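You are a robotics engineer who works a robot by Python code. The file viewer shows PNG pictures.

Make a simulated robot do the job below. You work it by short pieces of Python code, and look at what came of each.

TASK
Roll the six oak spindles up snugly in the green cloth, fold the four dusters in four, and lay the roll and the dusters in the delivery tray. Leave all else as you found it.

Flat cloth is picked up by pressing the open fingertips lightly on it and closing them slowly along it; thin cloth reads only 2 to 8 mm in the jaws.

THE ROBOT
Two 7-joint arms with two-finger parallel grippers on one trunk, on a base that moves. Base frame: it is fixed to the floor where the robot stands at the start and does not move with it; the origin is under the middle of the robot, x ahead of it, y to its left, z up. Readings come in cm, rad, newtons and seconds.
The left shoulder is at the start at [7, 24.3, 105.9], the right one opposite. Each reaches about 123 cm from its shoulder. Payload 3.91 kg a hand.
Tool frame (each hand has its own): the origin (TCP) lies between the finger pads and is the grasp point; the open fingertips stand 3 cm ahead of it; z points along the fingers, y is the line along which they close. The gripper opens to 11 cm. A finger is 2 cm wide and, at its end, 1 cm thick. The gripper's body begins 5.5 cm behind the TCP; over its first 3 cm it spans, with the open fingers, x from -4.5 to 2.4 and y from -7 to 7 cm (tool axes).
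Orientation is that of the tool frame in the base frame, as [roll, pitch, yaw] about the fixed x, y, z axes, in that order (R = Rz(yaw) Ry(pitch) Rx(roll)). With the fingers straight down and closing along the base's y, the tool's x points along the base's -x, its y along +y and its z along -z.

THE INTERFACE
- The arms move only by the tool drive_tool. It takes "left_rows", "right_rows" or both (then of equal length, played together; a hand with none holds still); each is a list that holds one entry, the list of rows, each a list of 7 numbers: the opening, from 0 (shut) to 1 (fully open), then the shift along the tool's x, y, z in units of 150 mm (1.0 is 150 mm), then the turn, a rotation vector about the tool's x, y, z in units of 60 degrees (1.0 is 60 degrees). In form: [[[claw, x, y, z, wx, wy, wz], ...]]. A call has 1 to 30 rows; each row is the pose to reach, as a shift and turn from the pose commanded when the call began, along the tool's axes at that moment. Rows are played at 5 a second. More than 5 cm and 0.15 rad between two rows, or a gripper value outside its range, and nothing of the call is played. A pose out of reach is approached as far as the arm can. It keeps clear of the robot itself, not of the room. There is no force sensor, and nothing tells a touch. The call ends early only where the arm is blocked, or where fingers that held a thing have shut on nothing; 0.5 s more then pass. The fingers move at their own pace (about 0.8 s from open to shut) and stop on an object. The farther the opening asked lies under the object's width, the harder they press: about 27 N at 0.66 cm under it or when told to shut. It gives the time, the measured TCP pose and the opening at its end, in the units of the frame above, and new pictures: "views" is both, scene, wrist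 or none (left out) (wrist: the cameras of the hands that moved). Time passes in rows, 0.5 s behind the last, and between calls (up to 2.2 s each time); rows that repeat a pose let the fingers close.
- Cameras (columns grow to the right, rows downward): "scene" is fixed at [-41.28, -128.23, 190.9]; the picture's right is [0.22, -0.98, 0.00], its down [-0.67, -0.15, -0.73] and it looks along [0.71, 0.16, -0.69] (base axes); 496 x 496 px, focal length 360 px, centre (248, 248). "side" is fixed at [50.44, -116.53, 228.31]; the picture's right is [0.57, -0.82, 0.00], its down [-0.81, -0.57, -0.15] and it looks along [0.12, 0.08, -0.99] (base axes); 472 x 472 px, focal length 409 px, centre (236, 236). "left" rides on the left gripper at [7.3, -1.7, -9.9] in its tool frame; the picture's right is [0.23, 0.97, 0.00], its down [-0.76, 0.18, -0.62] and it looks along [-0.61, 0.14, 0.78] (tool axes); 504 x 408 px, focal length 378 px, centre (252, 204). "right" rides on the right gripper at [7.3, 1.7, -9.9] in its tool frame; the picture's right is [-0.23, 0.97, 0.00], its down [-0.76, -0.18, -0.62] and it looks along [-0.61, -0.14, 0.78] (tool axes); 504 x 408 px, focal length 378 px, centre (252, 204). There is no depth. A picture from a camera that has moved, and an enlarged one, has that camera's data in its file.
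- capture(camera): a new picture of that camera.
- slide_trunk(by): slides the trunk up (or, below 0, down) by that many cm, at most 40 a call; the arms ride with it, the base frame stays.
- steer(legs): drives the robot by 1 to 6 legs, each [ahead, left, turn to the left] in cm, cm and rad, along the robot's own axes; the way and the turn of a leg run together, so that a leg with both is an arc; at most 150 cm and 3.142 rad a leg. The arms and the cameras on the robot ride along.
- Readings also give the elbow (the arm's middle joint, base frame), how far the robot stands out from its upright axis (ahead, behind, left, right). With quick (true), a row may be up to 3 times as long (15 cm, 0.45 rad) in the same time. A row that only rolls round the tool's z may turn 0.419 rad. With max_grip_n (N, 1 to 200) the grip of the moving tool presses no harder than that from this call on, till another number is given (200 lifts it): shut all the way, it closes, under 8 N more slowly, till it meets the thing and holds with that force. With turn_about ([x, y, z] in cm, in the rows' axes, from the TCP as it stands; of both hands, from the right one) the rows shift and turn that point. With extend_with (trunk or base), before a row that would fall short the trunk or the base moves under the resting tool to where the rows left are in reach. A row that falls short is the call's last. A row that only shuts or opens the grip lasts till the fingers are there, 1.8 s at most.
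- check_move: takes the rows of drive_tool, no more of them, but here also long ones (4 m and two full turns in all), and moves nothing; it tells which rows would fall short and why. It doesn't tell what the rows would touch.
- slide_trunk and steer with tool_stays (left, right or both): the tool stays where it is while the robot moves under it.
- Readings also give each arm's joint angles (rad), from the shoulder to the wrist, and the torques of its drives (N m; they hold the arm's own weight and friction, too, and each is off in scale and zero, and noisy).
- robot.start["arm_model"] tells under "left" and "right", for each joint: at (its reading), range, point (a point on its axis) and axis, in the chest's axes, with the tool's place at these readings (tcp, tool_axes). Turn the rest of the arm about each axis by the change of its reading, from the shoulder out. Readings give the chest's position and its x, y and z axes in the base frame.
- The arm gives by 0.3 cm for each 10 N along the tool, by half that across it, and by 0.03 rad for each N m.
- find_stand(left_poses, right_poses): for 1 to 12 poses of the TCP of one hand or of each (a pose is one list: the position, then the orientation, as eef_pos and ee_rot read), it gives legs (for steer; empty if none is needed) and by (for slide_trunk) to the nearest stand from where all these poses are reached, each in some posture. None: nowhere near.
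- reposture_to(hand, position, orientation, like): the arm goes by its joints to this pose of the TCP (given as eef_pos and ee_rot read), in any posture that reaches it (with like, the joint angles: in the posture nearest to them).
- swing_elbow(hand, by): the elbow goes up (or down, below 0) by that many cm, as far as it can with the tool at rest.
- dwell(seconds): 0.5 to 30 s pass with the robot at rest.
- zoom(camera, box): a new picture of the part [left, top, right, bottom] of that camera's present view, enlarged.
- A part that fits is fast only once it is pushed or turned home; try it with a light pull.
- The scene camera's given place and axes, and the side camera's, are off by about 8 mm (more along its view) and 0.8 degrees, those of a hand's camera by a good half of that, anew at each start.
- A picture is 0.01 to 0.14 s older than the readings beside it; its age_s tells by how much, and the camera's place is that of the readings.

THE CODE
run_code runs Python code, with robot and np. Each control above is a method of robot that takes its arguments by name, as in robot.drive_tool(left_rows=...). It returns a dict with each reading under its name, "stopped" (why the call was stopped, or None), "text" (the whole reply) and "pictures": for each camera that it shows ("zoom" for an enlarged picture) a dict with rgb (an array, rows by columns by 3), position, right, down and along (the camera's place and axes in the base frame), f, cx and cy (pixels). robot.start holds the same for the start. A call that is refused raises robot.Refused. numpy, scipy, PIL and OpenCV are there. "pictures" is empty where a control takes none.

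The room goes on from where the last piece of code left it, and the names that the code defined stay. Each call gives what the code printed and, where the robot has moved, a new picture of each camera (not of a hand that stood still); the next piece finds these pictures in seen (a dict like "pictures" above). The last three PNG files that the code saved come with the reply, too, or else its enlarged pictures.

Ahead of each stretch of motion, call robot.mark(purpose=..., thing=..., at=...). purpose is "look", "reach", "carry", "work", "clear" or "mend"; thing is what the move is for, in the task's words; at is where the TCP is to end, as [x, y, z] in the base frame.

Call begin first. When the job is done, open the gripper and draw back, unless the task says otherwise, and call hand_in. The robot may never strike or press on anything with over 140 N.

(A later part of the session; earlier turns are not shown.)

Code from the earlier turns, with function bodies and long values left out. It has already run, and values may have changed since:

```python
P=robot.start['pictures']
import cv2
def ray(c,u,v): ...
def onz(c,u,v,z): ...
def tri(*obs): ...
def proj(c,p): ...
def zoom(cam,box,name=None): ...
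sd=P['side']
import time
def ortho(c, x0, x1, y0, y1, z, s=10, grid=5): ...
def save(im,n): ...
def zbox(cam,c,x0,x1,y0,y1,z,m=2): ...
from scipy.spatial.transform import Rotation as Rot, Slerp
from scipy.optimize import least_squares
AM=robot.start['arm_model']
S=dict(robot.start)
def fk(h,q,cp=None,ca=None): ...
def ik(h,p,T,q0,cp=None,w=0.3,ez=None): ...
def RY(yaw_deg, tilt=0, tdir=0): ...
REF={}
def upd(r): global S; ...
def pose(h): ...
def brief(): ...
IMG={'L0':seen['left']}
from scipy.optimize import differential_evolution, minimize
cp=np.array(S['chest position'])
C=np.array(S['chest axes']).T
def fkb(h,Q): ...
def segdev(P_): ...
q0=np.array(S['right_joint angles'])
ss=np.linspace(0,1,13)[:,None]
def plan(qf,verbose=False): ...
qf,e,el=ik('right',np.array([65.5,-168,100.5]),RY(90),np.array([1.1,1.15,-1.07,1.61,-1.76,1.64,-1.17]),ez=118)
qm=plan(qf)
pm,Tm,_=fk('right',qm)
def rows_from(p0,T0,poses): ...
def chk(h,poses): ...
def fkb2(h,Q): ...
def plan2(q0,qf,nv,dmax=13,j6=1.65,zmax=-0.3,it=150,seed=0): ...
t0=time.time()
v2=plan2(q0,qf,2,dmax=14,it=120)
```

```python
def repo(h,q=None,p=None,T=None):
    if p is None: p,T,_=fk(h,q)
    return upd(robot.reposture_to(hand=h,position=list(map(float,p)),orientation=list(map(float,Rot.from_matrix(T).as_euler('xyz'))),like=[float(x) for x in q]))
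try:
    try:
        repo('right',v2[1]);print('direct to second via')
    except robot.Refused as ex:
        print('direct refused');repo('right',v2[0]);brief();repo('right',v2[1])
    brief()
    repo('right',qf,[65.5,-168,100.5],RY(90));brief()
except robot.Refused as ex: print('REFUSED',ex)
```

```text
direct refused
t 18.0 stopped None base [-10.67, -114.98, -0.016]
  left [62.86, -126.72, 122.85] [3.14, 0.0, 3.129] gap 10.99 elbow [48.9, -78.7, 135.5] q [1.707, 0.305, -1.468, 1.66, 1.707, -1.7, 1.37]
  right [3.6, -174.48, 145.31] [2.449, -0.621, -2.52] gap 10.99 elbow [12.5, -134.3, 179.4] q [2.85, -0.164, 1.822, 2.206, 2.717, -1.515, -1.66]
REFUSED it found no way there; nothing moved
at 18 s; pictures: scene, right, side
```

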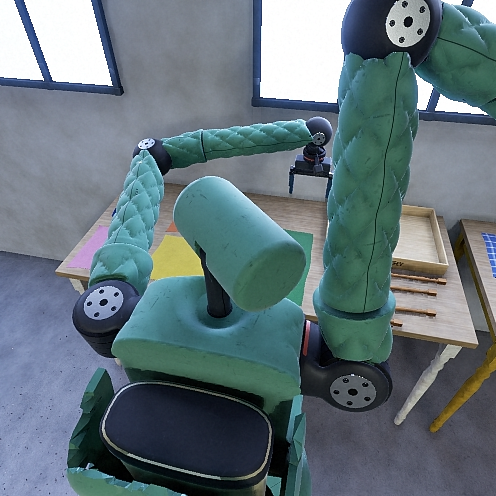

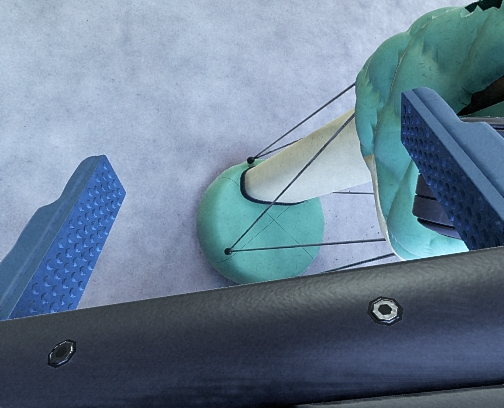

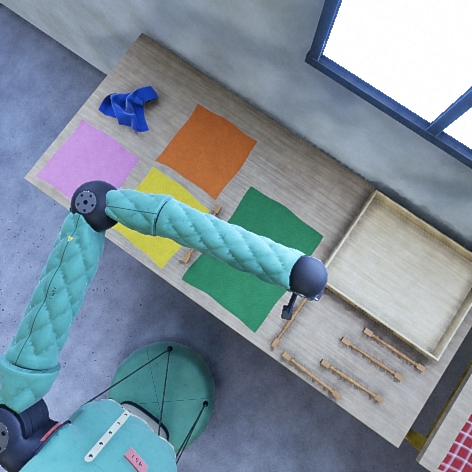

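```python
q=np.array(S['right_joint angles']);a,b,pts=fk('right',q);print(a,Rot.from_matrix(b).as_euler('xyz'),pts[3],pts[5]);print(S['right_eef_pos'],S['right_ee_rot'],S['right_elbow'])
print(S['text'])
print(v2, fk('right',v2[0])[0], Rot.from_matrix(fk('right',v2[0])[1]).as_euler('xyz'),fk('right',v2[0])[2])
t,pts,zz=fkb2('right',q0+(q-q0)*ss);print(segdev(t));print(t)
import inspect
print([m for m in dir(robot) if not m.startswith('_')])
```

```text
[   2.57 -174.04  145.77] [ 2.46 -0.62 -2.53] [  12.5  -133.91  179.47] [  16.44 -178.87  157.81]
[3.6, -174.48, 145.31] [2.449, -0.621, -2.52] [12.5, -134.3, 179.4]
time_s: 18.0
left_eef_pos: [62.86, -126.72, 122.85]
left_ee_rot: [3.14, 0.0, 3.129]
left_finger_gap: 10.99
left_joint angles: [1.707, 0.305, -1.468, 1.66, 1.707, -1.7, 1.37]
left_joint torques: [62.86, 3.49, 18.33, -2.67, -0.17, -0.33, -0.38]
left_elbow: [48.9, -78.7, 135.5]
right_eef_pos: [3.6, -174.48, 145.31]
right_ee_rot: [2.449, -0.621, -2.52]
right_finger_gap: 10.99
right_joint angles: [2.85, -0.164, 1.822, 2.206, 2.717, -1.515, -1.66]
right_joint torques: [14.13, -9.58, -4.24, -14.83, -0.64, -0.52, 0.16]
right_elbow: [12.5, -134.3, 179.4]
trunk travel left (down, up): [-72.4, 21.6]
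robot x, y, heading: [-10.67, -114.98, -0.016]
stands out: [79.0, 27.0, 44.0, 70.0]
chest position: [-9.69, -115.19, 127.93]
chest axes: [[0.9999, -0.012, -0.0079], [0.012, 0.9999, 0.0013], [0.0079, -0.0014, 1.0]]
[[ 1.38  0.33  0.78  2.2   0.52  1.65 -0.17]
 [ 0.51  1.36  0.1   2.2  -0.53  1.65 -0.3 ]] [   3.56 -174.12  145.54] [ 2.45 -0.62 -2.52] [[  -3.8  -130.45  128.05]
 [  -3.91 -139.11  128.07]
 [  11.11 -144.5   125.11]
 [  45.8  -159.52  120.98]
 [  38.52 -167.43  133.36]
 [  17.55 -179.07  157.39]
 [  13.5  -177.63  153.96]]
(np.float64(15.398891099232532), np.float64(0.422778830816938))
[[  -4.22 -194.52  120.63]
 [  -3.17 -198.23  120.2 ]
 [  -1.85 -201.56  121.08]
 [  -0.61 -204.09  123.09]
 [   0.27 -205.48  125.9 ]
 [   0.65 -205.54  129.1 ]
 [   0.58 -204.19  132.29]
 [   0.24 -201.49  135.15]
 [  -0.09 -197.58  137.54]
 [  -0.13 -192.65  139.52]
 [   0.3  -186.98  141.29]
 [   1.28 -180.81  143.18]
 [   2.68 -174.43  145.55]]
['Refused', 'start']
at 18 s; pictures: none, as the robot has not moved
```

```python
CMD={}
def sync(h,g=None):
    p,T=pose(h);CMD[h]=(p,T,CMD[h][2] if g is None else g)
def ang(A,B): return np.linalg.norm(Rot.from_matrix(A.T@B).as_rotvec())
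def stroke(st,wps,smooth=True):
    """wps: dicts p,T,g (cm), v (cm/row) or n (rows)"""
    keys=[st];ts=[0.]
    for w in wps:
        p0,T0,g0=keys[-1]
        p=np.array(w.get('p',p0),float)+np.array(w.get('d',[0,0,0]));T=w.get('T',T0);g=w.get('g',g0)
        n=w.get('n') or max(np.linalg.norm(p-p0)/w.get('v',4.2),ang(T0,T)/w.get('w',0.135),0.3)
        keys.append((p,T,g));ts.append(ts[-1]+n)
    N=int(np.ceil(ts[-1]-1e-6));ts=np.array(ts)*N/ts[-1]
    sl=Slerp(ts,Rot.from_matrix([k[1] for k in keys]))
    tt=np.clip(np.arange(-1,N+2),0,ts[-1]) if smooth else np.clip(np.arange(1,N+1),0,ts[-1])
    Pp=np.array([np.interp(tt,ts,[k[0][i] for k in keys]) for i in range(3)]).T
    G=np.interp(tt,ts,[k[2] for k in keys]);RR=sl(tt)
    if not smooth: return [(Pp[i],RR[i].as_matrix(),G[i]) for i in range(len(tt))]
    out=[]
    for i in range(1,len(tt)-1):
        out.append((.25*Pp[i-1]+.5*Pp[i]+.25*Pp[i+1],RR[i-1:i+2].mean(weights=[1,2,1]).as_matrix(),G[i]))
    out.append(keys[-1]);return out
def hold(st,n=1,g=None): return [(st[0],st[1],st[2] if g is None else g)]*n
def torows(h,rs): 
    p0,T0,_=CMD[h];return [rows_from(p0,T0,[(p,T,min(1,max(0,g/11))) for p,T,g in rs])]
def play(L=None,R=None,resync=True,check=True,**kw):
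    D={h:list(r) for h,r in(('left',L),('right',R)) if r}
    n=max(len(r) for r in D.values())
    for h in D: D[h]+= [D[h][-1]]*(n-len(D[h]))
    k=int(np.ceil(n/30));ed=[round(i*n/k) for i in range(k+1)]
    for a,b in zip(ed[:-1],ed[1:]):
        args={h+'_rows':torows(h,r[a:b]) for h,r in D.items()}
        if check:
            c=robot.check_move(**args)['text']
            if 'every row is in reach' not in c: raise RuntimeError(c)
        r=upd(robot.drive_tool(**args,**kw))
        for h in D: CMD[h]=D[h][b-1]
        if r['stopped']:
            print('STOPPED',r['stopped']);brief();raise RuntimeError('stopped')
    for h in D:
        p,T=pose(h);print(h,'at',p,'err',p-CMD[h][0],'rot err',np.round(Rot.from_matrix(T@CMD[h][1].T).as_rotvec(),3).tolist(),'gap',S[h+'_finger_gap'],'elbow',S[h+'_elbow'],'t',S['time_s'])
        if resync: sync(h)
    return r
sync('left',11);sync('right',11)
robot.mark(purpose='reach',thing='oak spindle left of the green cloth',at=[56,-93,85])
play(L=stroke(CMD['left'],[dict(p=[55.5,-93,98],T=RY(180),g=4.5)]))
```

```text
left at [ 55.34 -92.91  98.18] err [-0.16  0.09  0.18] rot err [0.004, -0.002, 0.004] gap 4.49 elbow [31.0, -49.2, 123.4] t 21.7
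at 22 s; pictures: scene, left, side
```

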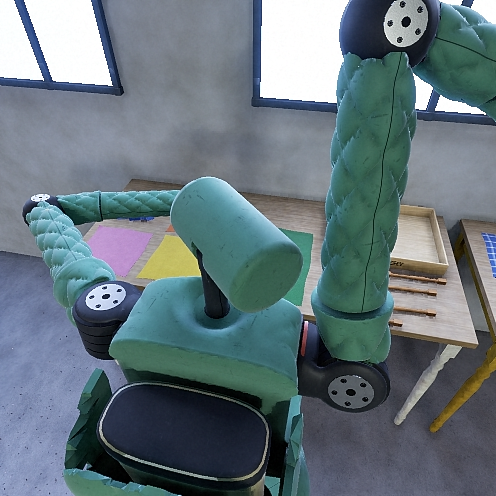

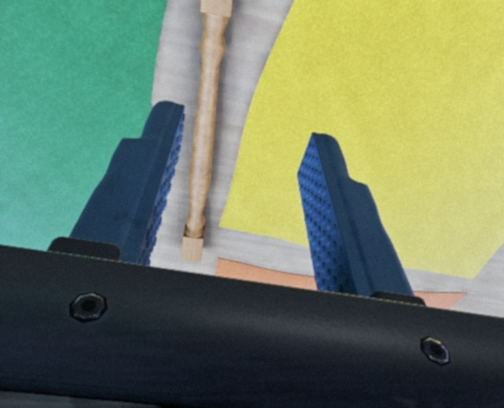

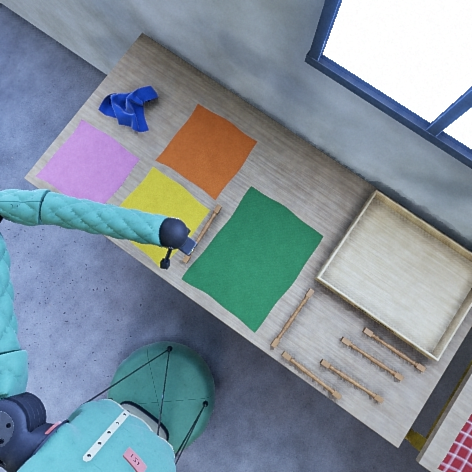

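```python
IMG['L1']=seen['left'];IMG['L1a']=zoom('left',[130,180,290,310]);IMG['L1b']=zoom('left',[140,0,300,130])
cp=np.array(S['chest position']);C=np.array(S['chest axes']).T
q1=np.array(S['right_joint angles'])
qfA,e,el=ik('right',np.array([65.5,-172,100.5]),RY(-90),np.array([1.5,1.0,-1.6,1.6,1.6,-1.3,-1.0]),ez=120)
def jpath(qs,n=24):
    qs=np.array(qs);d=np.r_[0,np.cumsum(np.abs(np.diff(qs,axis=0)).max(1))]
    return np.array([np.interp(np.linspace(0,d[-1],n+1)[1:],d,qs[:,i]) for i in range(7)]).T
def testq(qs,n=24):
    Q=jpath(qs,n);ps=[fk('right',q)[:2] for q in Q]
    print('len',np.linalg.norm(np.diff([p for p,_ in ps],axis=0),axis=1).sum().round(),'zmax',max(p[2] for p,_ in ps).round())
    ps+= [([50,-150,95],RY(-90)),([46,-128,88],RY(-90))]
    p0,T0=pose('right')
    try: print(robot.check_move(right_rows=[rows_from(p0,T0,[(p,T,1) for p,T in ps])])['text'])
    except robot.Refused as ex: print('REF',ex)
testq([q1,qfA])
testq([q1,[1.6,-0.1,1.0,2.2,2.2,-1.0,-1.4],[0.9,0.2,0,2.1,1.9,-1.0,-1.2],qfA])
testq([q1,[1.3,-0.2,0.6,2.2,2.2,-0.8,-1.4],[0.9,0.0,-0.5,2.1,1.9,-1.0,-1.2],qfA])
# reposture targets that only elbow-down/outside postures reach
best=[]
rng=np.random.default_rng(0)
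for i in range(6000):
    qm=np.array([rng.uniform(.5,2.2),rng.uniform(-.25,.9),rng.uniform(-1.8,.2),rng.uniform(1.9,2.35),rng.uniform(0.5,2.6),rng.uniform(-1.5,-.4),rng.uniform(-2,0)])
    t,pts,zz=fkb2('right',q1+(qm-q1)*ss)
    if pts[-1,5,1]<-143 or pts[-1,5,0]<30: continue
    dv,sk=segdev(t);best.append((dv+3*max(0,sk-3),qm,t[-1],pts[-1,5],pts[-1,3]))
best.sort(key=lambda a:a[0])
for b in best[:8]:print(round(b[0],1),*b[1:])
```

```text
len 206.0 zmax 189.0
right hand would fall short: row 17 (row 17: joint 6, 7 at its end (1 is at the shoulder); short by 7.1 cm and 3.787 rad; another posture of the arm reaches the last pose; with extend_with the robot looks for a place from which the rows are in reach)
len 180.0 zmax 173.0
right hand would fall short: row 17 (row 17: joint 6, 7 at its end (1 is at the shoulder); short by 5.1 cm and 4.014 rad; another posture of the arm reaches the last pose; with extend_with the robot looks for a place from which the rows are in reach)
len 220.0 zmax 173.0
right hand would fall short: row 17 (row 17: the arm would meet the robot's body; short by 7.1 cm and 4.381 rad; another posture of the arm reaches the last pose; with extend_with the robot looks for a place from which the rows are in reach)
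16.6 [ 0.87 -0.18  0.16  2.33  2.35 -0.72 -0.45] [  31.43 -136.61  160.78] [  40.94 -141.98  145.24] [  39.25 -130.54   96.53]
17.0 [ 1.13 -0.22  0.08  2.25  2.57 -0.69 -0.85] [  24.44 -134.42  170.28] [  38.39 -136.88  157.63] [  45.44 -127.76  108.91]
17.3 [ 1.02 -0.22  0.16  2.33  2.08 -1.19 -1.16] [  26.85 -128.07  160.47] [  37.94 -140.8   151.76] [  43.14 -128.34  103.55]
17.4 [ 1.3  -0.21  0.12  2.3   2.1  -1.43 -0.08] [  18.46 -124.77  164.15] [  30.62 -139.34  163.3 ] [  48.18 -128.74  117.63]
17.4 [ 1.26 -0.17  0.18  2.21  2.39 -0.8  -0.25] [  22.39 -136.95  173.89] [  36.68 -142.74  162.8 ] [  48.12 -131.25  115.43]
17.9 [ 0.82  0.06  0.01  2.29  2.57 -0.99 -0.47] [  30.93 -131.47  154.18] [  43.35 -141.28  143.67] [  37.87 -142.54   93.92]
19.0 [ 0.76 -0.09 -0.1   2.19  2.57 -1.49 -1.26] [  31.96 -123.86  144.32] [  48.5  -132.14  140.02] [  35.79 -134.     91.64]
19.2 [ 0.79 -0.24  0.1   2.16  2.49 -0.63 -1.28] [  44.07 -135.21  158.44] [  50.06 -137.32  140.54] [  36.08 -127.14   93.56]
at 22 s; pictures: scene, side, 051_zoom.png, 052_zoom.png
```

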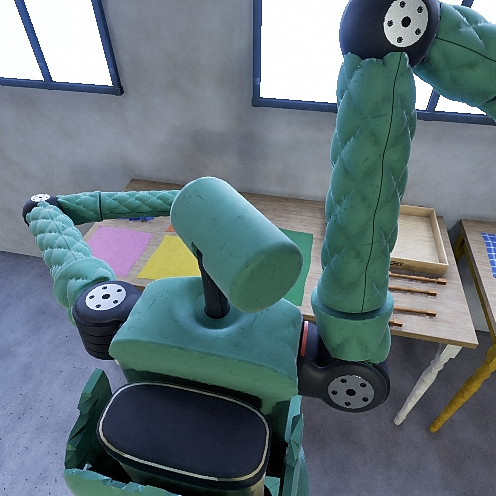

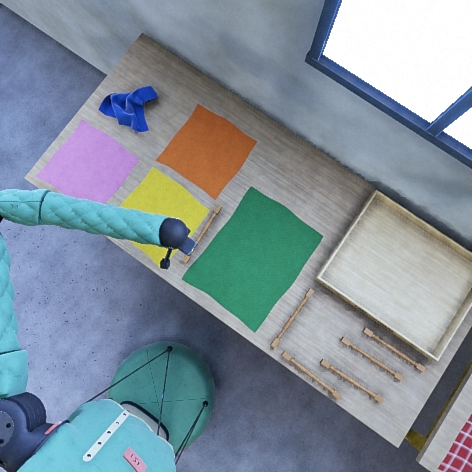

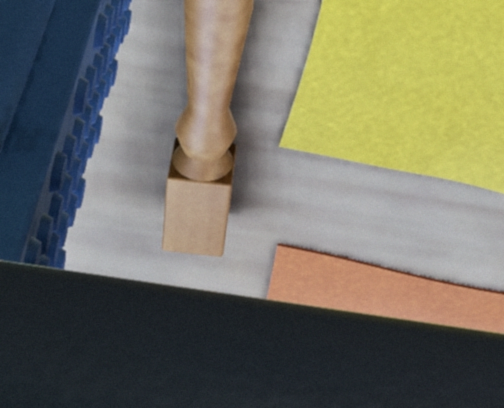

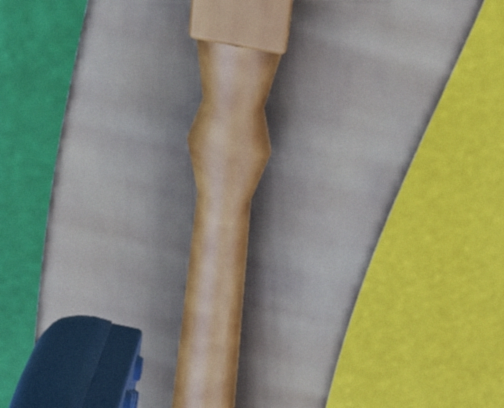

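```python
def rows_from(p0,T0,poses):
    out=[];prev=np.zeros(3)
    for p,T,g in poses:
        rv=Rot.from_matrix(T0.T@T).as_rotvec();a=np.linalg.norm(rv)
        if a>1e-6:
            alt=rv*(a-2*np.pi)/a
            if np.linalg.norm(alt-prev)<np.linalg.norm(rv-prev): rv=alt
        prev=rv
        out.append([float(g)]+[float(x) for x in T0.T@(np.array(p)-p0)/15]+[float(x) for x in rv/(np.pi/3)])
    return out
def testq(qs,n=24,tail=None):
    Q=jpath(qs,n);ps=[fk('right',q)[:2] for q in Q]
    print('len',np.linalg.norm(np.diff([p for p,_ in ps],axis=0),axis=1).sum().round(),'zmax',max(p[2] for p,_ in ps).round(),'turn',sum(ang(a[1],b[1]) for a,b in zip(ps[:-1],ps[1:])).round(1),end=' ')
    ps+= tail or [([50,-150,95],RY(-90)),([46,-118,88],RY(-90))]
    p0,T0=pose('right')
    try: print(robot.check_move(right_rows=[rows_from(p0,T0,[(p,T,1) for p,T in ps])])['text'][:170])
    except robot.Refused as ex: print('REF',ex)
testq([q1,qfA])
testq([q1,[1.6,-0.1,1.0,2.2,2.2,-1.0,-1.4],[0.9,0.2,0,2.1,1.9,-1.0,-1.2],qfA])
testq([q1,[1.3,-0.2,0.6,2.2,2.2,-0.8,-1.4],[0.9,0.0,-0.5,2.1,1.9,-1.0,-1.2],qfA])
testq([q1,[0.87,-0.18,0.16,2.2,2.35,-0.9,-1.4],[1.0,0.5,-1.0,2.0,1.7,-1.3,-1.0],qfA])
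# plain approach for comparison
p0,T0=pose('right')
print(robot.check_move(right_rows=[rows_from(p0,T0,[(p,T,1) for p,T in [([30,-175,125],RY(-120)),([65,-172,100],RY(-90)),([50,-150,95],RY(-90)),([46,-118,88],RY(-90))]])])['text'])
```

```text
len 206.0 zmax 189.0 turn 4.8 every row is in reach
len 180.0 zmax 173.0 turn 5.2 every row is in reach
len 220.0 zmax 173.0 turn 5.4 every row is in reach
len 211.0 zmax 169.0 turn 5.5 every row is in reach
right hand would fall short: row 1, 2, 3, 4 (row 1: joint 1, 5 at its end (1 is at the shoulder); short by 22.8 cm and 0.75 rad; another posture of the arm reaches the last pose; with extend_with the robot looks for a place from which the rows are in reach)
at 22 s; pictures: scene, side
```

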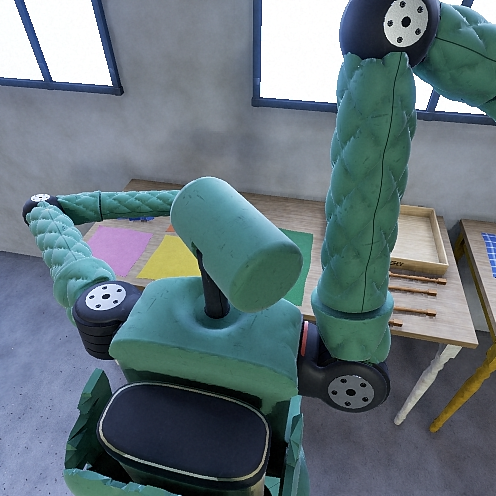

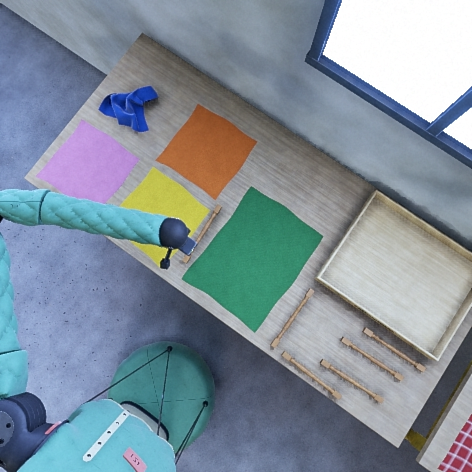

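```python
def fkb3(h,Q):
    m=AM[h];n=len(Q);R=np.tile(np.eye(3),(n,1,1));t=np.zeros((n,3));pts=[]
    for i in range(7):
        p=np.array(m['point'][i]);a=np.array(m['axis'][i]);a=a/np.linalg.norm(a)
        pts.append(R@p+t)
        Ri=Rot.from_rotvec(np.outer(Q[:,i]-m['at'][i],a)).as_matrix()
        t=np.einsum('nij,nj->ni',R,p-Ri@p)+t;R=R@Ri
    return (R@np.array(m['tcp'])+t)@C.T+cp,np.stack(pts,1)@C.T+cp,C@R@np.array(m['tool_axes']).T
def opt3(wrot,elmin,seed):
    def cost(x):
        Q=np.vstack([q1,jpath([q1,x[:7],x[7:],qfA],24)]);t,pts,RR=fkb3('right',Q)
        dl=np.linalg.norm(np.diff(t,axis=0),axis=1);da=np.arccos(np.clip((np.einsum('nij,nij->n',RR[1:],RR[:-1])-1)/2,-1,1))
        low=min(t[:,2].min()-100,pts[:,5,2].min()-110,pts[:,3,2].min()-elmin)
        return dl.sum()+wrot*da.sum()+20*max(0,-low)+10*np.abs(np.diff(Q,axis=0)).max(1).sum()+5*max(0,t[:,1].max()+140)
    bd=[(0,2.8),(-.25,1.5),(-2,2),(0.8,2.3),(0,2.6),(-1.7,-.4),(-2.5,2.5)]*2
    r=differential_evolution(cost,bd,seed=seed,maxiter=100,popsize=7,tol=1e-3,polish=False);return r.x.reshape(2,7)
VV=[]
for wrot,elmin in((10,100),(25,100),(10,115)):
    v=opt3(wrot,elmin,1);VV.append(v);print(v);testq([q1,v[0],v[1],qfA])
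```

```text
[[ 1.35  0.03  1.24  2.18  2.56 -1.69 -1.67]
 [ 0.13  1.32  0.39  2.    1.98 -1.69 -1.6 ]]
len 92.0 zmax 151.0 turn 4.9 every row is in reach
[[ 1.33  0.05  1.27  2.19  2.47 -1.7  -1.77]
 [ 0.17  1.27  0.37  2.06  1.72 -1.69 -1.45]]
len 93.0 zmax 151.0 turn 4.8 every row is in reach
[[ 1.83 -0.03  1.29  2.21  2.58 -1.69 -1.29]
 [ 0.6   1.43  0.    1.98  2.54 -1.7  -1.87]]
len 111.0 zmax 161.0 turn 4.9 every row is in reach
at 22 s; pictures: scene, side
```

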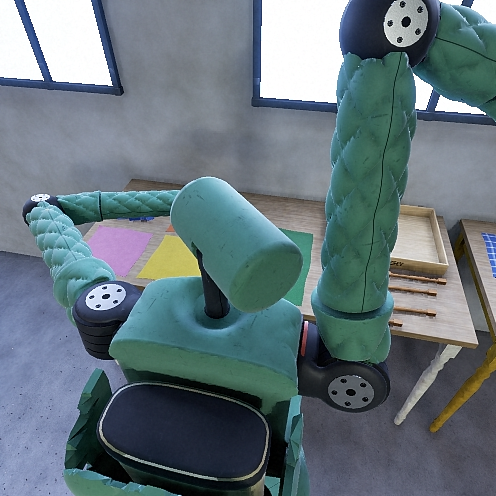

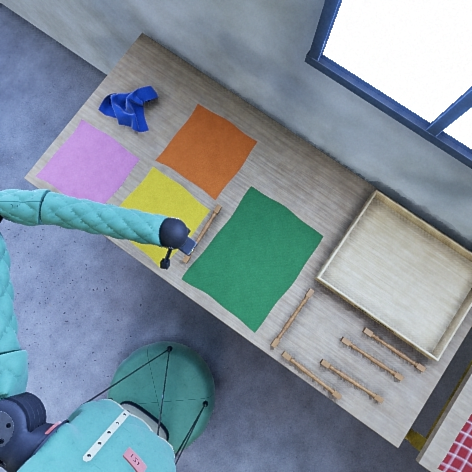

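```python
robot.mark(purpose='reach',thing='oak spindle nearest the tray',at=[66.9,-171.1,85.0])
v=VV[1];Q=jpath([q1,v[0],v[1],qfA],20);ps=[fk('right',q)[:2] for q in Q]
off=pose('right')[0]-fk('right',q1)[0]
wps=[dict(p=p+off*(1-(i+1)/20),T=T,g=11-7*(i+1)/20,w=0.115) for i,(p,T) in enumerate(ps)]
rs=stroke(CMD['right'],wps);print(len(rs))
h=len(rs)//2
play(R=rs[:h],resync=False);print(S['right_joint angles'])
play(R=rs[h:]);print(S['right_joint angles'])
```

```text
48
right at [  24.13 -170.43  150.67] err [ 0.16 -0.16 -0.1 ] rot err [0.006, 0.001, -0.001] gap 7.97 elbow [35.8, -166.2, 102.7] t 27.0
[0.965, 0.452, 0.967, 2.159, 2.204, -1.707, -1.641]
right at [  65.38 -172.06  100.2 ] err [-0.12 -0.06 -0.3 ] rot err [0.009, 0.007, -0.005] gap 3.97 elbow [17.5, -185.2, 108.6] t 32.3
[0.745, 1.038, -0.571, 1.644, 1.201, -1.824, -1.222]
at 32 s; pictures: scene, right, side
```

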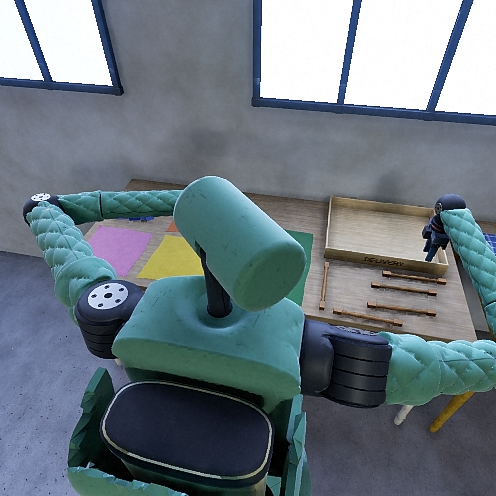

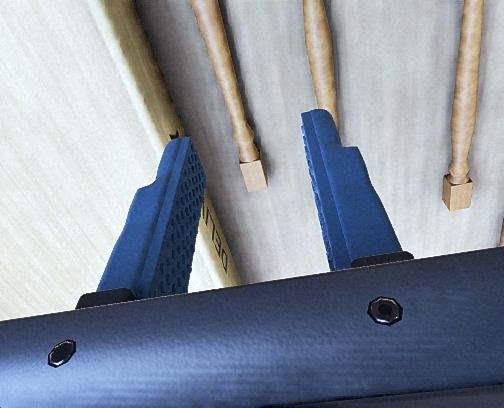

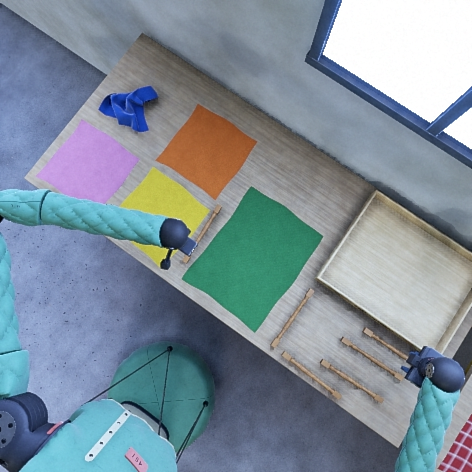

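```python
IMG['R1']=seen['right']
IMG['R1a']=zoom('right',[210,120,310,201]);IMG['R1b']=zoom('right',[404,150,504,231])
IMG['R1f']=zoom('right',[150,90,360,260])
def tile(ims,n,cols=2):
    H=max(i.shape[0] for i in ims);W=max(i.shape[1] for i in ims);rows=(len(ims)+cols-1)//cols
    out=np.zeros((H*rows,W*cols,3),np.uint8)
    for k,i in enumerate(ims): out[(k//cols)*H:(k//cols)*H+i.shape[0],(k%cols)*W:(k%cols)*W+i.shape[1]]=i
    save(out,n)
def big(c,s=2): return cv2.resize(c['rgb'],None,fx=s,fy=s,interpolation=cv2.INTER_CUBIC)
tile([IMG['R1a']['rgb'],IMG['R1b']['rgb']],'a.png')
save(big(IMG['R1f']),'b.png')
save(big(REF['sd_d']),'c.png')
```

```text
at 32 s; pictures: a.png, b.png, c.png
```

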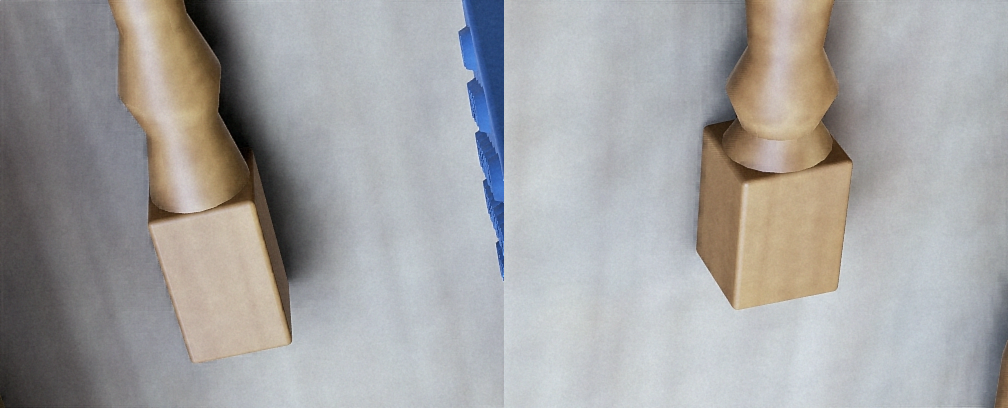

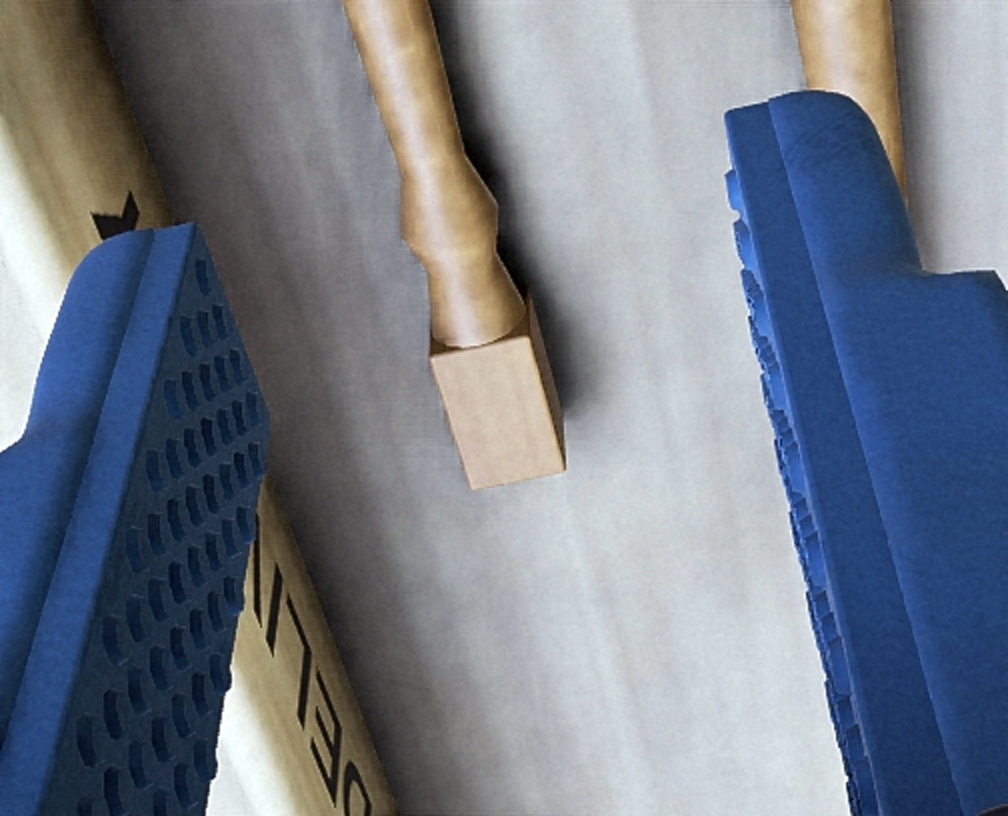

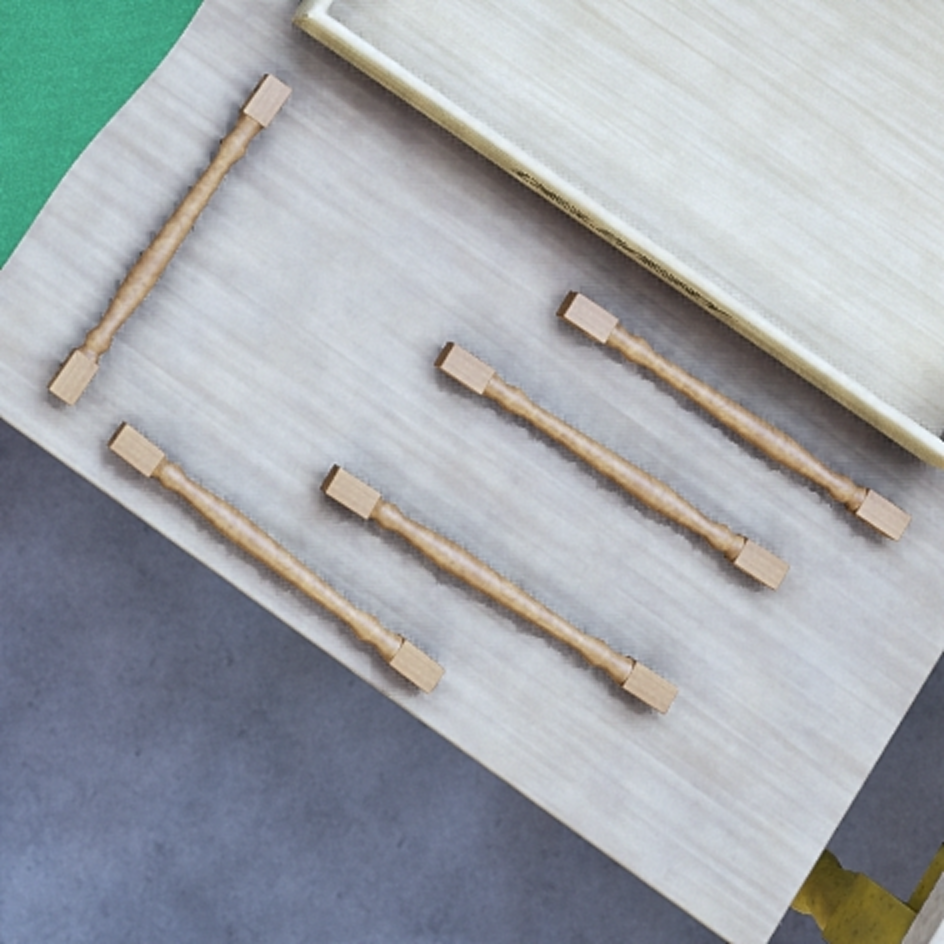

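```python
save(big(REF['sd_b']),'a.png');save(big(REF['sd_c']),'b.png');save(big(REF['sc_d']),'c.png')
```

```text
at 32 s; pictures: a.png, b.png, c.png
```

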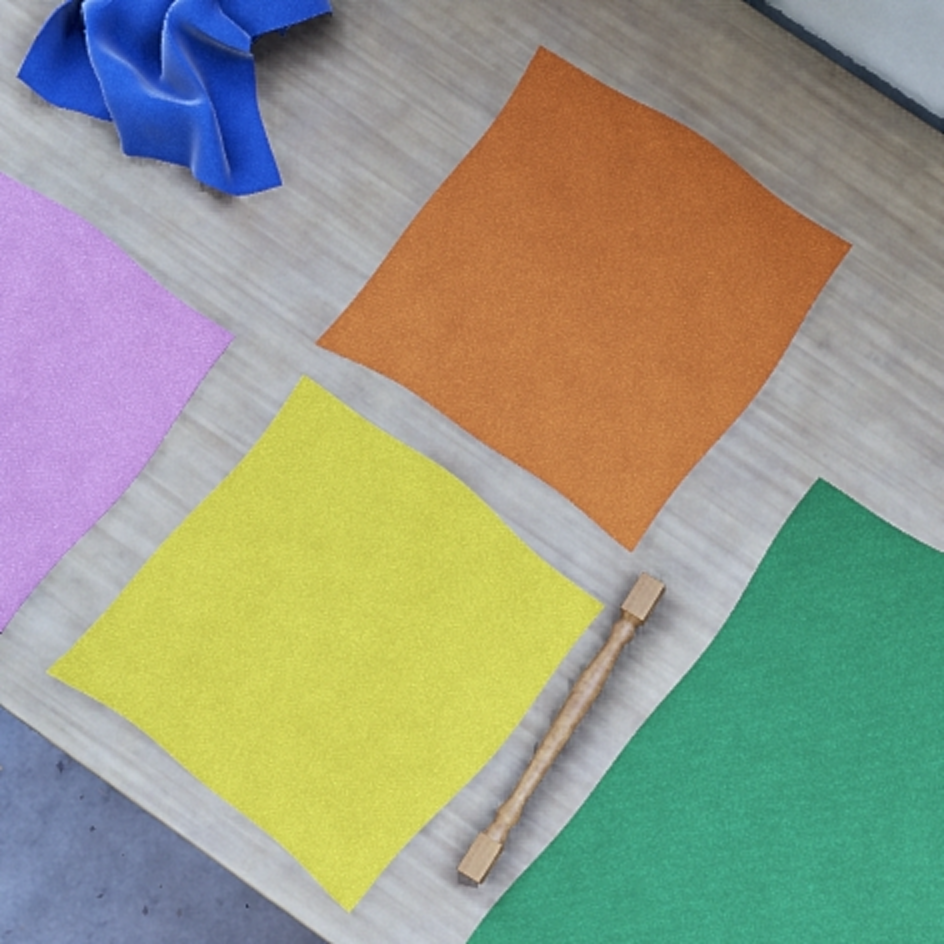

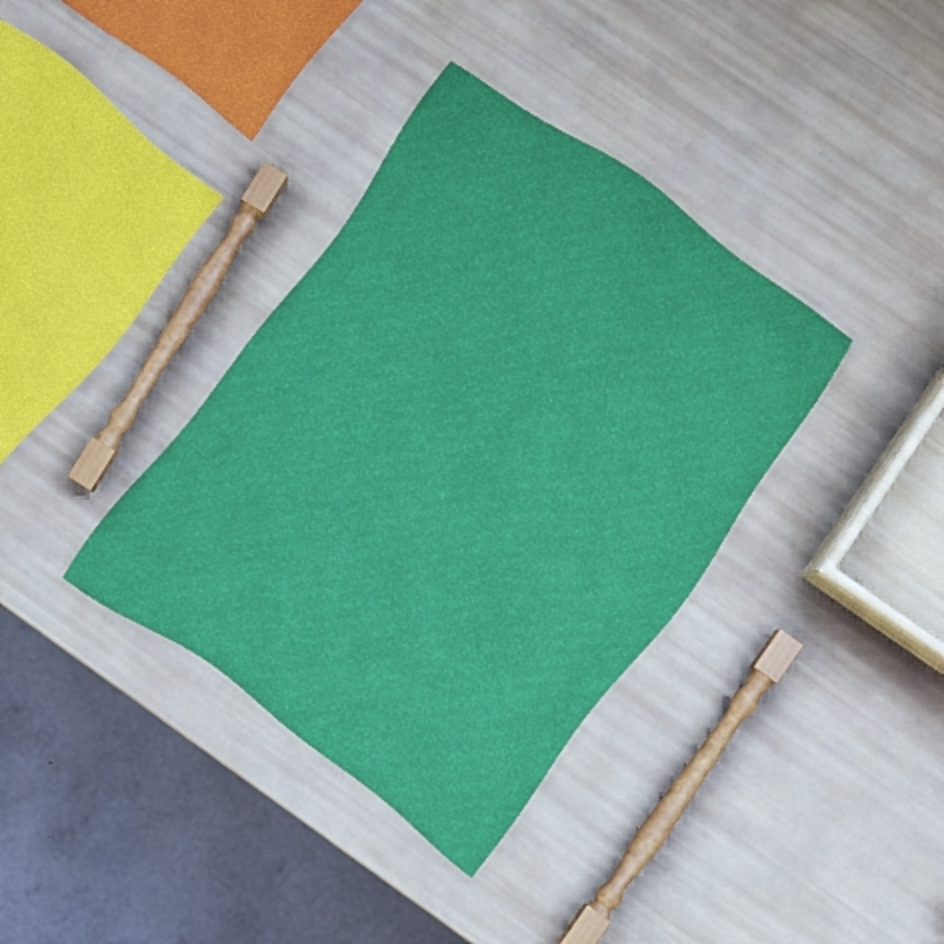

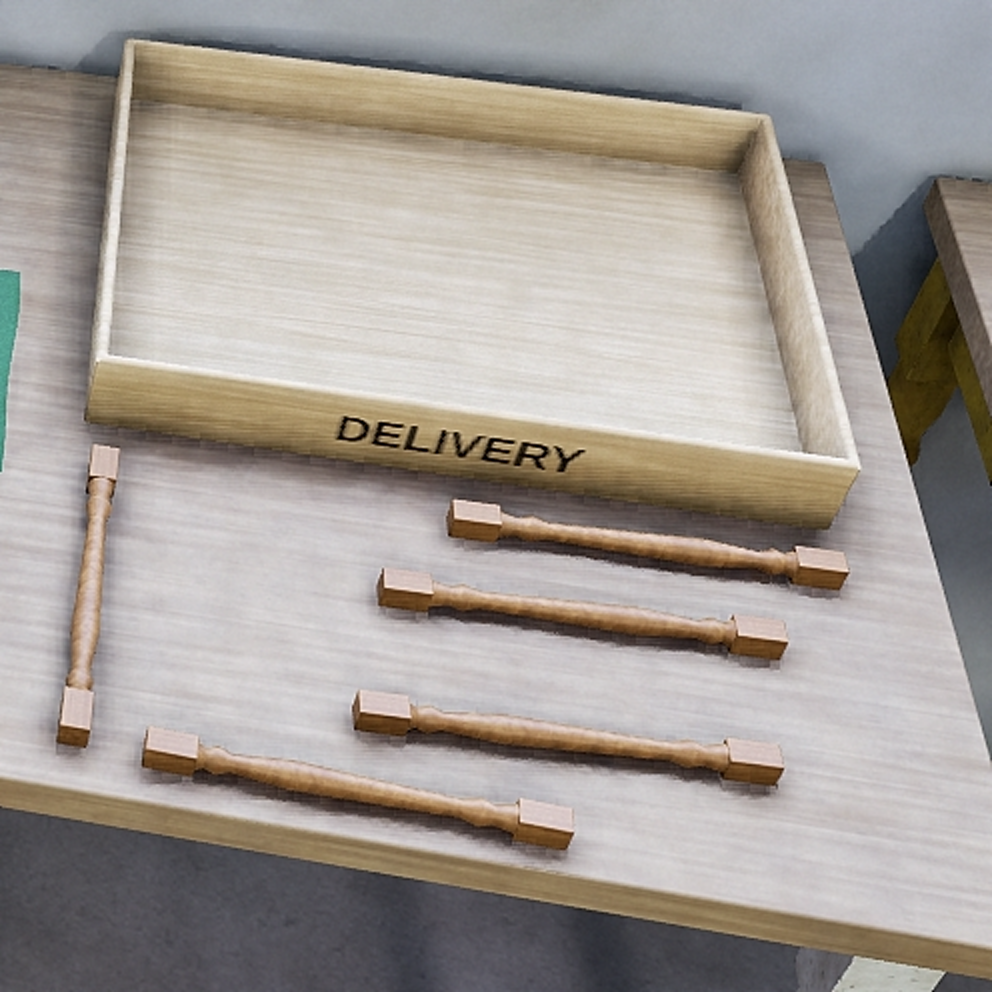

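```python
def xd(c4):
    a,b,c,d=[np.array([*p,1.]) for p in c4];x=np.cross(np.cross(a,c),np.cross(b,d));return tuple(x[:2]/x[2])
OBS=[]  # (feature, camera name, picture, u, v, sigma px)
def ob(cam,pic,sc_,sig,**fs):
    for k,(u,v) in fs.items(): OBS.append((k,cam,pic,u/sc_,v/sc_,sig))
ob('side',REF['sd_d'],2,.6,Bf=(267.5,100),Bn=(74.3,376.5),Cl=(137.5,449.8),Cr=(417.5,666.5),Dl=(353.5,492),Dr=(650.8,687),El=(467.5,368.5),Er=(762,564.5),Fl=(590.8,317.5),Fr=(883.5,514.5))
ob('scene',REF['sc_d'],2,.8,Bf=(105,460.5),Bn=(77,703),Cl=(172.5,740.5),Cr=(546.8,812.5),Dl=(383.3,701.5),Dr=(755,751),El=(407.5,579),Er=(761,626.5),Fl=(477,510),Fr=(822.8,557))
ob('side',REF['sd_b'],2,.7,oFL=(541,45),oFR=(853,244),oNR=(633,552),oNL=(315,343),yFL=(304,375),yFR=(604,605),yNR=(349,912),yNL=(47,672),pFR=(233,337),gFL=(820,478),Af=(643.3,596.5),An=(480.5,856.3))
ob('side',REF['sd_c'],2,.7,gFL=(451,61),gFR=(853,341),gNR=(473,878),gNL=(63,577))
ob('scene',REF['sc_b'],1,1.2,oFL=(228,52),oFR=(441,76),oNR=(384,222),oNL=(147,192),yFL=(146,206),yFR=(379,247),yNR=(285,437),yNL=(24,383),pFR=(97,201),gFL=(476,163),gNL=(368,442),Af=(401.5,228),An=(360.3,371.8))
ob('scene',REF['sc_c'],1,1.2,gFL=(152,93),gFR=(413,129),gNR=(367,406),gNL=(53,350))
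ob('right',IMG['R1a'],1,6,Fl=xd([(148,223),(253,198),(292,344),(193,363)]))
ob('right',IMG['R1b'],1,6,Dl=xd([(241,182),(349,161),(334,290),(231,310)]))
ob('left',IMG['L0a'],1,2.5,gFR=(168,312))
ob('left',IMG['L0b'],1,2.5,oNR=(433,161),yFR=(455,120),oFR=(302,372))
ob('left',IMG['L1a'],1,4,yFR=(279,146),oNR=(276,244),Af=xd([(167,178),(232,182),(224,256),(162,251)]))
ob('left',IMG['L1'],1,2.5,yFL=(475,279))
# fingertip corners: (camera, picture, tool pose, gap, sx, sy, u, v, sigma)
FT=[]
def ft(cam,pic,p,T,gap,sc_,sig,lst):
    for sx,sy,u,v in lst: FT.append((cam,pic,p,T,gap,sx,sy,u/sc_,v/sc_,sig))
st=robot.start
def ps(d,h): return np.array(d[h+'_eef_pos']),Rot.from_euler('xyz',d[h+'_ee_rot']).as_matrix()
ft('right',P['right'],*ps(st,'right'),10.99,1,1.5,[(1,-1,105,155),(-1,-1,126,194),(1,1,402,94),(-1,1,402,138)])
ft('left',P['left'],*ps(st,'left'),10.99,1,1.5,[(1,-1,88,85),(-1,-1,89,134),(1,1,394,150),(-1,1,374,189)])
ft('right',IMG['R1f'],*pose('right'),3.97,2,3,[(1,-1,193,222),(-1,-1,270,422),(1,1,725,113)])
ft('left',IMG['L1'],*pose('left'),4.49,1,1.5,[(1,-1,184,106),(1,1,312,133),(-1,1,297,175)])
CAMS=['side','scene','left','right'];COR={c:np.zeros(6) for c in CAMS}
def corr(c,x):
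    A=np.array([c['right'],c['down'],c['along']],float).T
    U,_,Vt=np.linalg.svd(A);A=U@Vt
    B=A@Rot.from_rotvec(x[3:]).as_matrix()
    return {**c,'position':np.array(c['position'])+A@x[:3],'right':B[:,0],'down':B[:,1],'along':B[:,2]}
def fix(cam,c): return corr(c,COR[cam])
def BA(hprior=None):
    global FP,H
    names=sorted({o[0] for o in OBS});x0=[]
    for n in names:
        o=[o for o in OBS if o[0]==n][0];x0+=list(onz(o[2],o[3],o[4],82)[:2])
    x0=np.r_[np.zeros(24),81.7,1.8,1.0,0.05,x0]
    def f(x,vb=False):
        cs={c:x[6*i:6*i+6] for i,c in enumerate(CAMS)};h,bh,w,d=x[24:28];r=[]
        pt={n:np.r_[x[28+2*i:30+2*i],h+(bh if n[0].isupper() else .15)] for i,n in enumerate(names)}
        for n,cam,pic,u,v,sg in OBS:
            e=(proj(corr(pic,cs[cam]),pt[n])-[u,v])/sg;r+=list(e)
            if vb and np.abs(e).max()>1.8:print(n,cam,e)
        for cam,pic,p,T,gap,sx,sy,u,v,sg in FT:
            e=(proj(corr(pic,cs[cam]),p+T@[sx*w,sy*(gap/2+d),3])-[u,v])/sg;r+=list(e)
            if vb and np.abs(e).max()>1.8:print('ft',cam,gap,sx,sy,e)
        for c in CAMS:
            k=1 if c in('side','scene') else .55
            r+=list(cs[c][:3]/(np.array([.5,.5,.9])*k))+list(cs[c][3:]/(.009*k))
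        r+=[(bh-1.8)/.05,(w-1)/.1,(d-.05)/.1]
        if hprior:r.append((h-hprior[0])/hprior[1])
        return (np.array(r),pt) if vb else np.array(r)
    s=least_squares(f,x0);r,FP=f(s.x,True);H=s.x[24]
    cov=np.linalg.inv(s.jac.T@s.jac)
    for i,c in enumerate(CAMS):COR[c]=s.x[6*i:6*i+6];print(c,COR[c][:3],np.degrees(COR[c][3:]))
    print('h',s.x[24:28],'sd',np.sqrt(cov[24,24]).round(2),'rms',np.sqrt((r**2).mean()).round(2))
BA()
for k,v in FP.items():print(k,v,end='; ')
SP={}
for n,(a,b) in dict(A=('An','Af'),B=('Bn','Bf'),C=('Cr','Cl'),D=('Dr','Dl'),E=('Er','El'),F=('Fr','Fl')).items():
    d=FP[b]-FP[a];SP[n]=((FP[a]+FP[b])[:2]/2,np.degrees(np.arctan2(d[1],d[0])));print('\n',n,SP[n],np.linalg.norm(d).round(2),end='')
```

```text
ft right 10.99 1 1 [-0.3  -1.82]
ft left 4.49 1 -1 [-2.1  -0.81]
side [0.19 0.03 0.08] [ 0.05  0.33 -0.12]
scene [ 0.23 -0.    0.77] [0.18 0.06 0.5 ]
left [0.34 0.11 0.64] [-0.03  0.28  0.16]
right [ 0.09 -0.05  0.3 ] [-0.01 -0.02 -0.04]
h [81.98  1.81  0.95  0.12] sd 0.15 rms 0.52
Af [ 73.25 -93.84  83.8 ]; An [ 52.31 -95.19  83.8 ]; Bf [  67.23 -137.78   83.8 ]; Bn [  46.29 -137.27   83.8 ]; Cl [  44.82 -142.93   83.8 ]; Cr [  43.99 -164.01   83.8 ]; Dl [  50.34 -155.2    83.8 ]; Dr [  51.07 -176.29   83.8 ]; El [  60.58 -156.99   83.8 ]; Er [  61.06 -178.1    83.8 ]; Fl [  67.57 -161.63   83.8 ]; Fr [  67.86 -182.73   83.8 ]; gFL [ 87.55 -98.78  82.13]; gFR [  87.17 -130.81   82.13]; gNL [ 45.31 -97.74  82.13]; gNR [  44.85 -129.83   82.13]; oFL [102.49 -63.93  82.13]; oFR [103.02 -91.01  82.13]; oNL [ 75.11 -63.97  82.13]; oNR [ 75.64 -91.19  82.13]; pFR [ 72.24 -59.03  82.13]; yFL [ 72.79 -64.74  82.13]; yFR [ 71.51 -91.75  82.13]; yNL [ 45.54 -62.91  82.13]; yNR [ 44.19 -89.91  82.13]; 
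 A (array([ 62.78, -94.52]), np.float64(3.691153188516685)) 20.98
 B (array([  56.76, -137.52]), np.float64(-1.3939624644844104)) 20.95
 C (array([  44.4 , -153.47]), np.float64(87.74530897008313)) 21.09
 D (array([  50.7 , -165.75]), np.float64(91.98669670594235)) 21.11
 E (array([  60.82, -167.54]), np.float64(91.30871843147537)) 21.12
 F (array([  67.71, -172.18]), np.float64(90.79318220414169)) 21.11
at 32 s; pictures: none, as the robot has not moved
```

```python
c=fix('right',IMG['R1f']);p,T=pose('right')
def intool(c,p,T,u,v,xp=0.95):
    o,d=ray(c,u,v);o=T.T@(o-p);d=T.T@d;return o+d*(xp-o[0])/d[0]
for uv in[(725,113),(850,97),(922,270),(995,270)]:print(uv,intool(c,p,T,uv[0]/2,uv[1]/2))
c=fix('right',IMG['R1'])
for uv in[(358,148),(382,215),(402,252),(414,254)]:print(uv,intool(c,p,T,*uv))
c=fix('scene',REF['sc_d'])
print('tray bottom',onz(c,43,210,82),onz(c,415.5,264,82))
sdf=fix('side',sd)
for nm,a,b in[('NL',(94,360),(315.5,279)),('NR',(860,466),(437,360)),('FL',(126,40),(376,190))]:print(nm,tri((c,a[0]/2,a[1]/2),(sdf,*b)))
print('floor',tri((c,132/2,98/2),(sdf,376,195)))
save(ortho(fix('right',IMG['R1']),45,80,-175,-145,82,25),'a.png')
```

```text
(725, 113) [0.95 2.08 3.09]
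(850, 97) [0.95 3.   2.92]
(922, 270) [0.95 3.06 0.34]
(995, 270) [0.95 3.48 0.18]
(358, 148) [0.95 3.48 0.07]
(382, 215) [ 0.95  3.37 -2.97]
(402, 252) [ 0.95  3.46 -4.18]
(414, 254) [ 0.95  3.67 -4.29]
tray bottom [  72.69 -136.5    82.  ] [  72.49 -184.67   82.  ]
NL (array([  71.68, -136.07,   88.5 ]), [0.12, 0.12])
NR (array([  72.55, -184.25,   87.64]), [0.21, 0.21])
FL (array([ 110.29, -136.52,   87.75]), [0.1, 0.1])
floor (array([ 111.24, -138.12,   81.66]), [0.15, 0.15])
at 32 s; pictures: a.png
```

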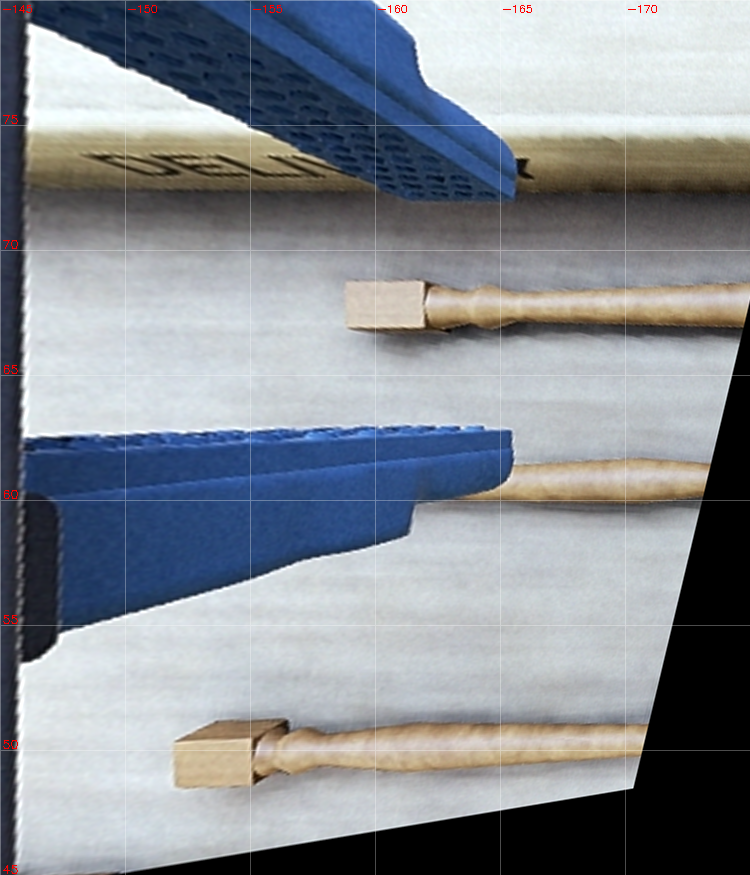

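```python
H=82.0;ZS=H+3.4
def P3(xy,z): return np.array([xy[0],xy[1],z],float)
robot.mark(purpose='reach',thing='oak spindles (one for each hand)',at=list(P3(SP['F'][0],ZS)))
L=stroke(CMD['left'],[dict(p=P3(SP['A'][0],ZS+4),T=RY(180+SP['A'][1]),g=3.4,v=3.5),dict(p=P3(SP['A'][0],ZS),v=1.5)])
R=stroke(CMD['right'],[dict(p=P3(SP['F'][0],ZS+7),T=RY(SP['F'][1]-180),g=3.2,v=3.5),dict(p=P3(SP['F'][0],ZS),v=2)])
play(L=L,R=R,resync=False)
print(S['left_joint torques'],S['right_joint torques'])
```

```text
left at [ 62.78 -94.58  85.4 ] err [-0.   -0.06  0.  ] rot err [-0.004, 0.003, -0.002] gap 3.51 elbow [35.0, -54.0, 117.6] t 34.9
right at [  67.84 -172.32   85.55] err [ 0.13 -0.14  0.15] rot err [-0.003, -0.002, -0.003] gap 3.19 elbow [17.9, -182.6, 103.7] t 34.9
[52.15, 8.82, 17.35, 4.73, -0.04, -0.26, -0.51] [33.95, 25.56, 16.73, 7.01, 0.17, -0.22, -0.03]
at 35 s; pictures: scene, right, left, side
```

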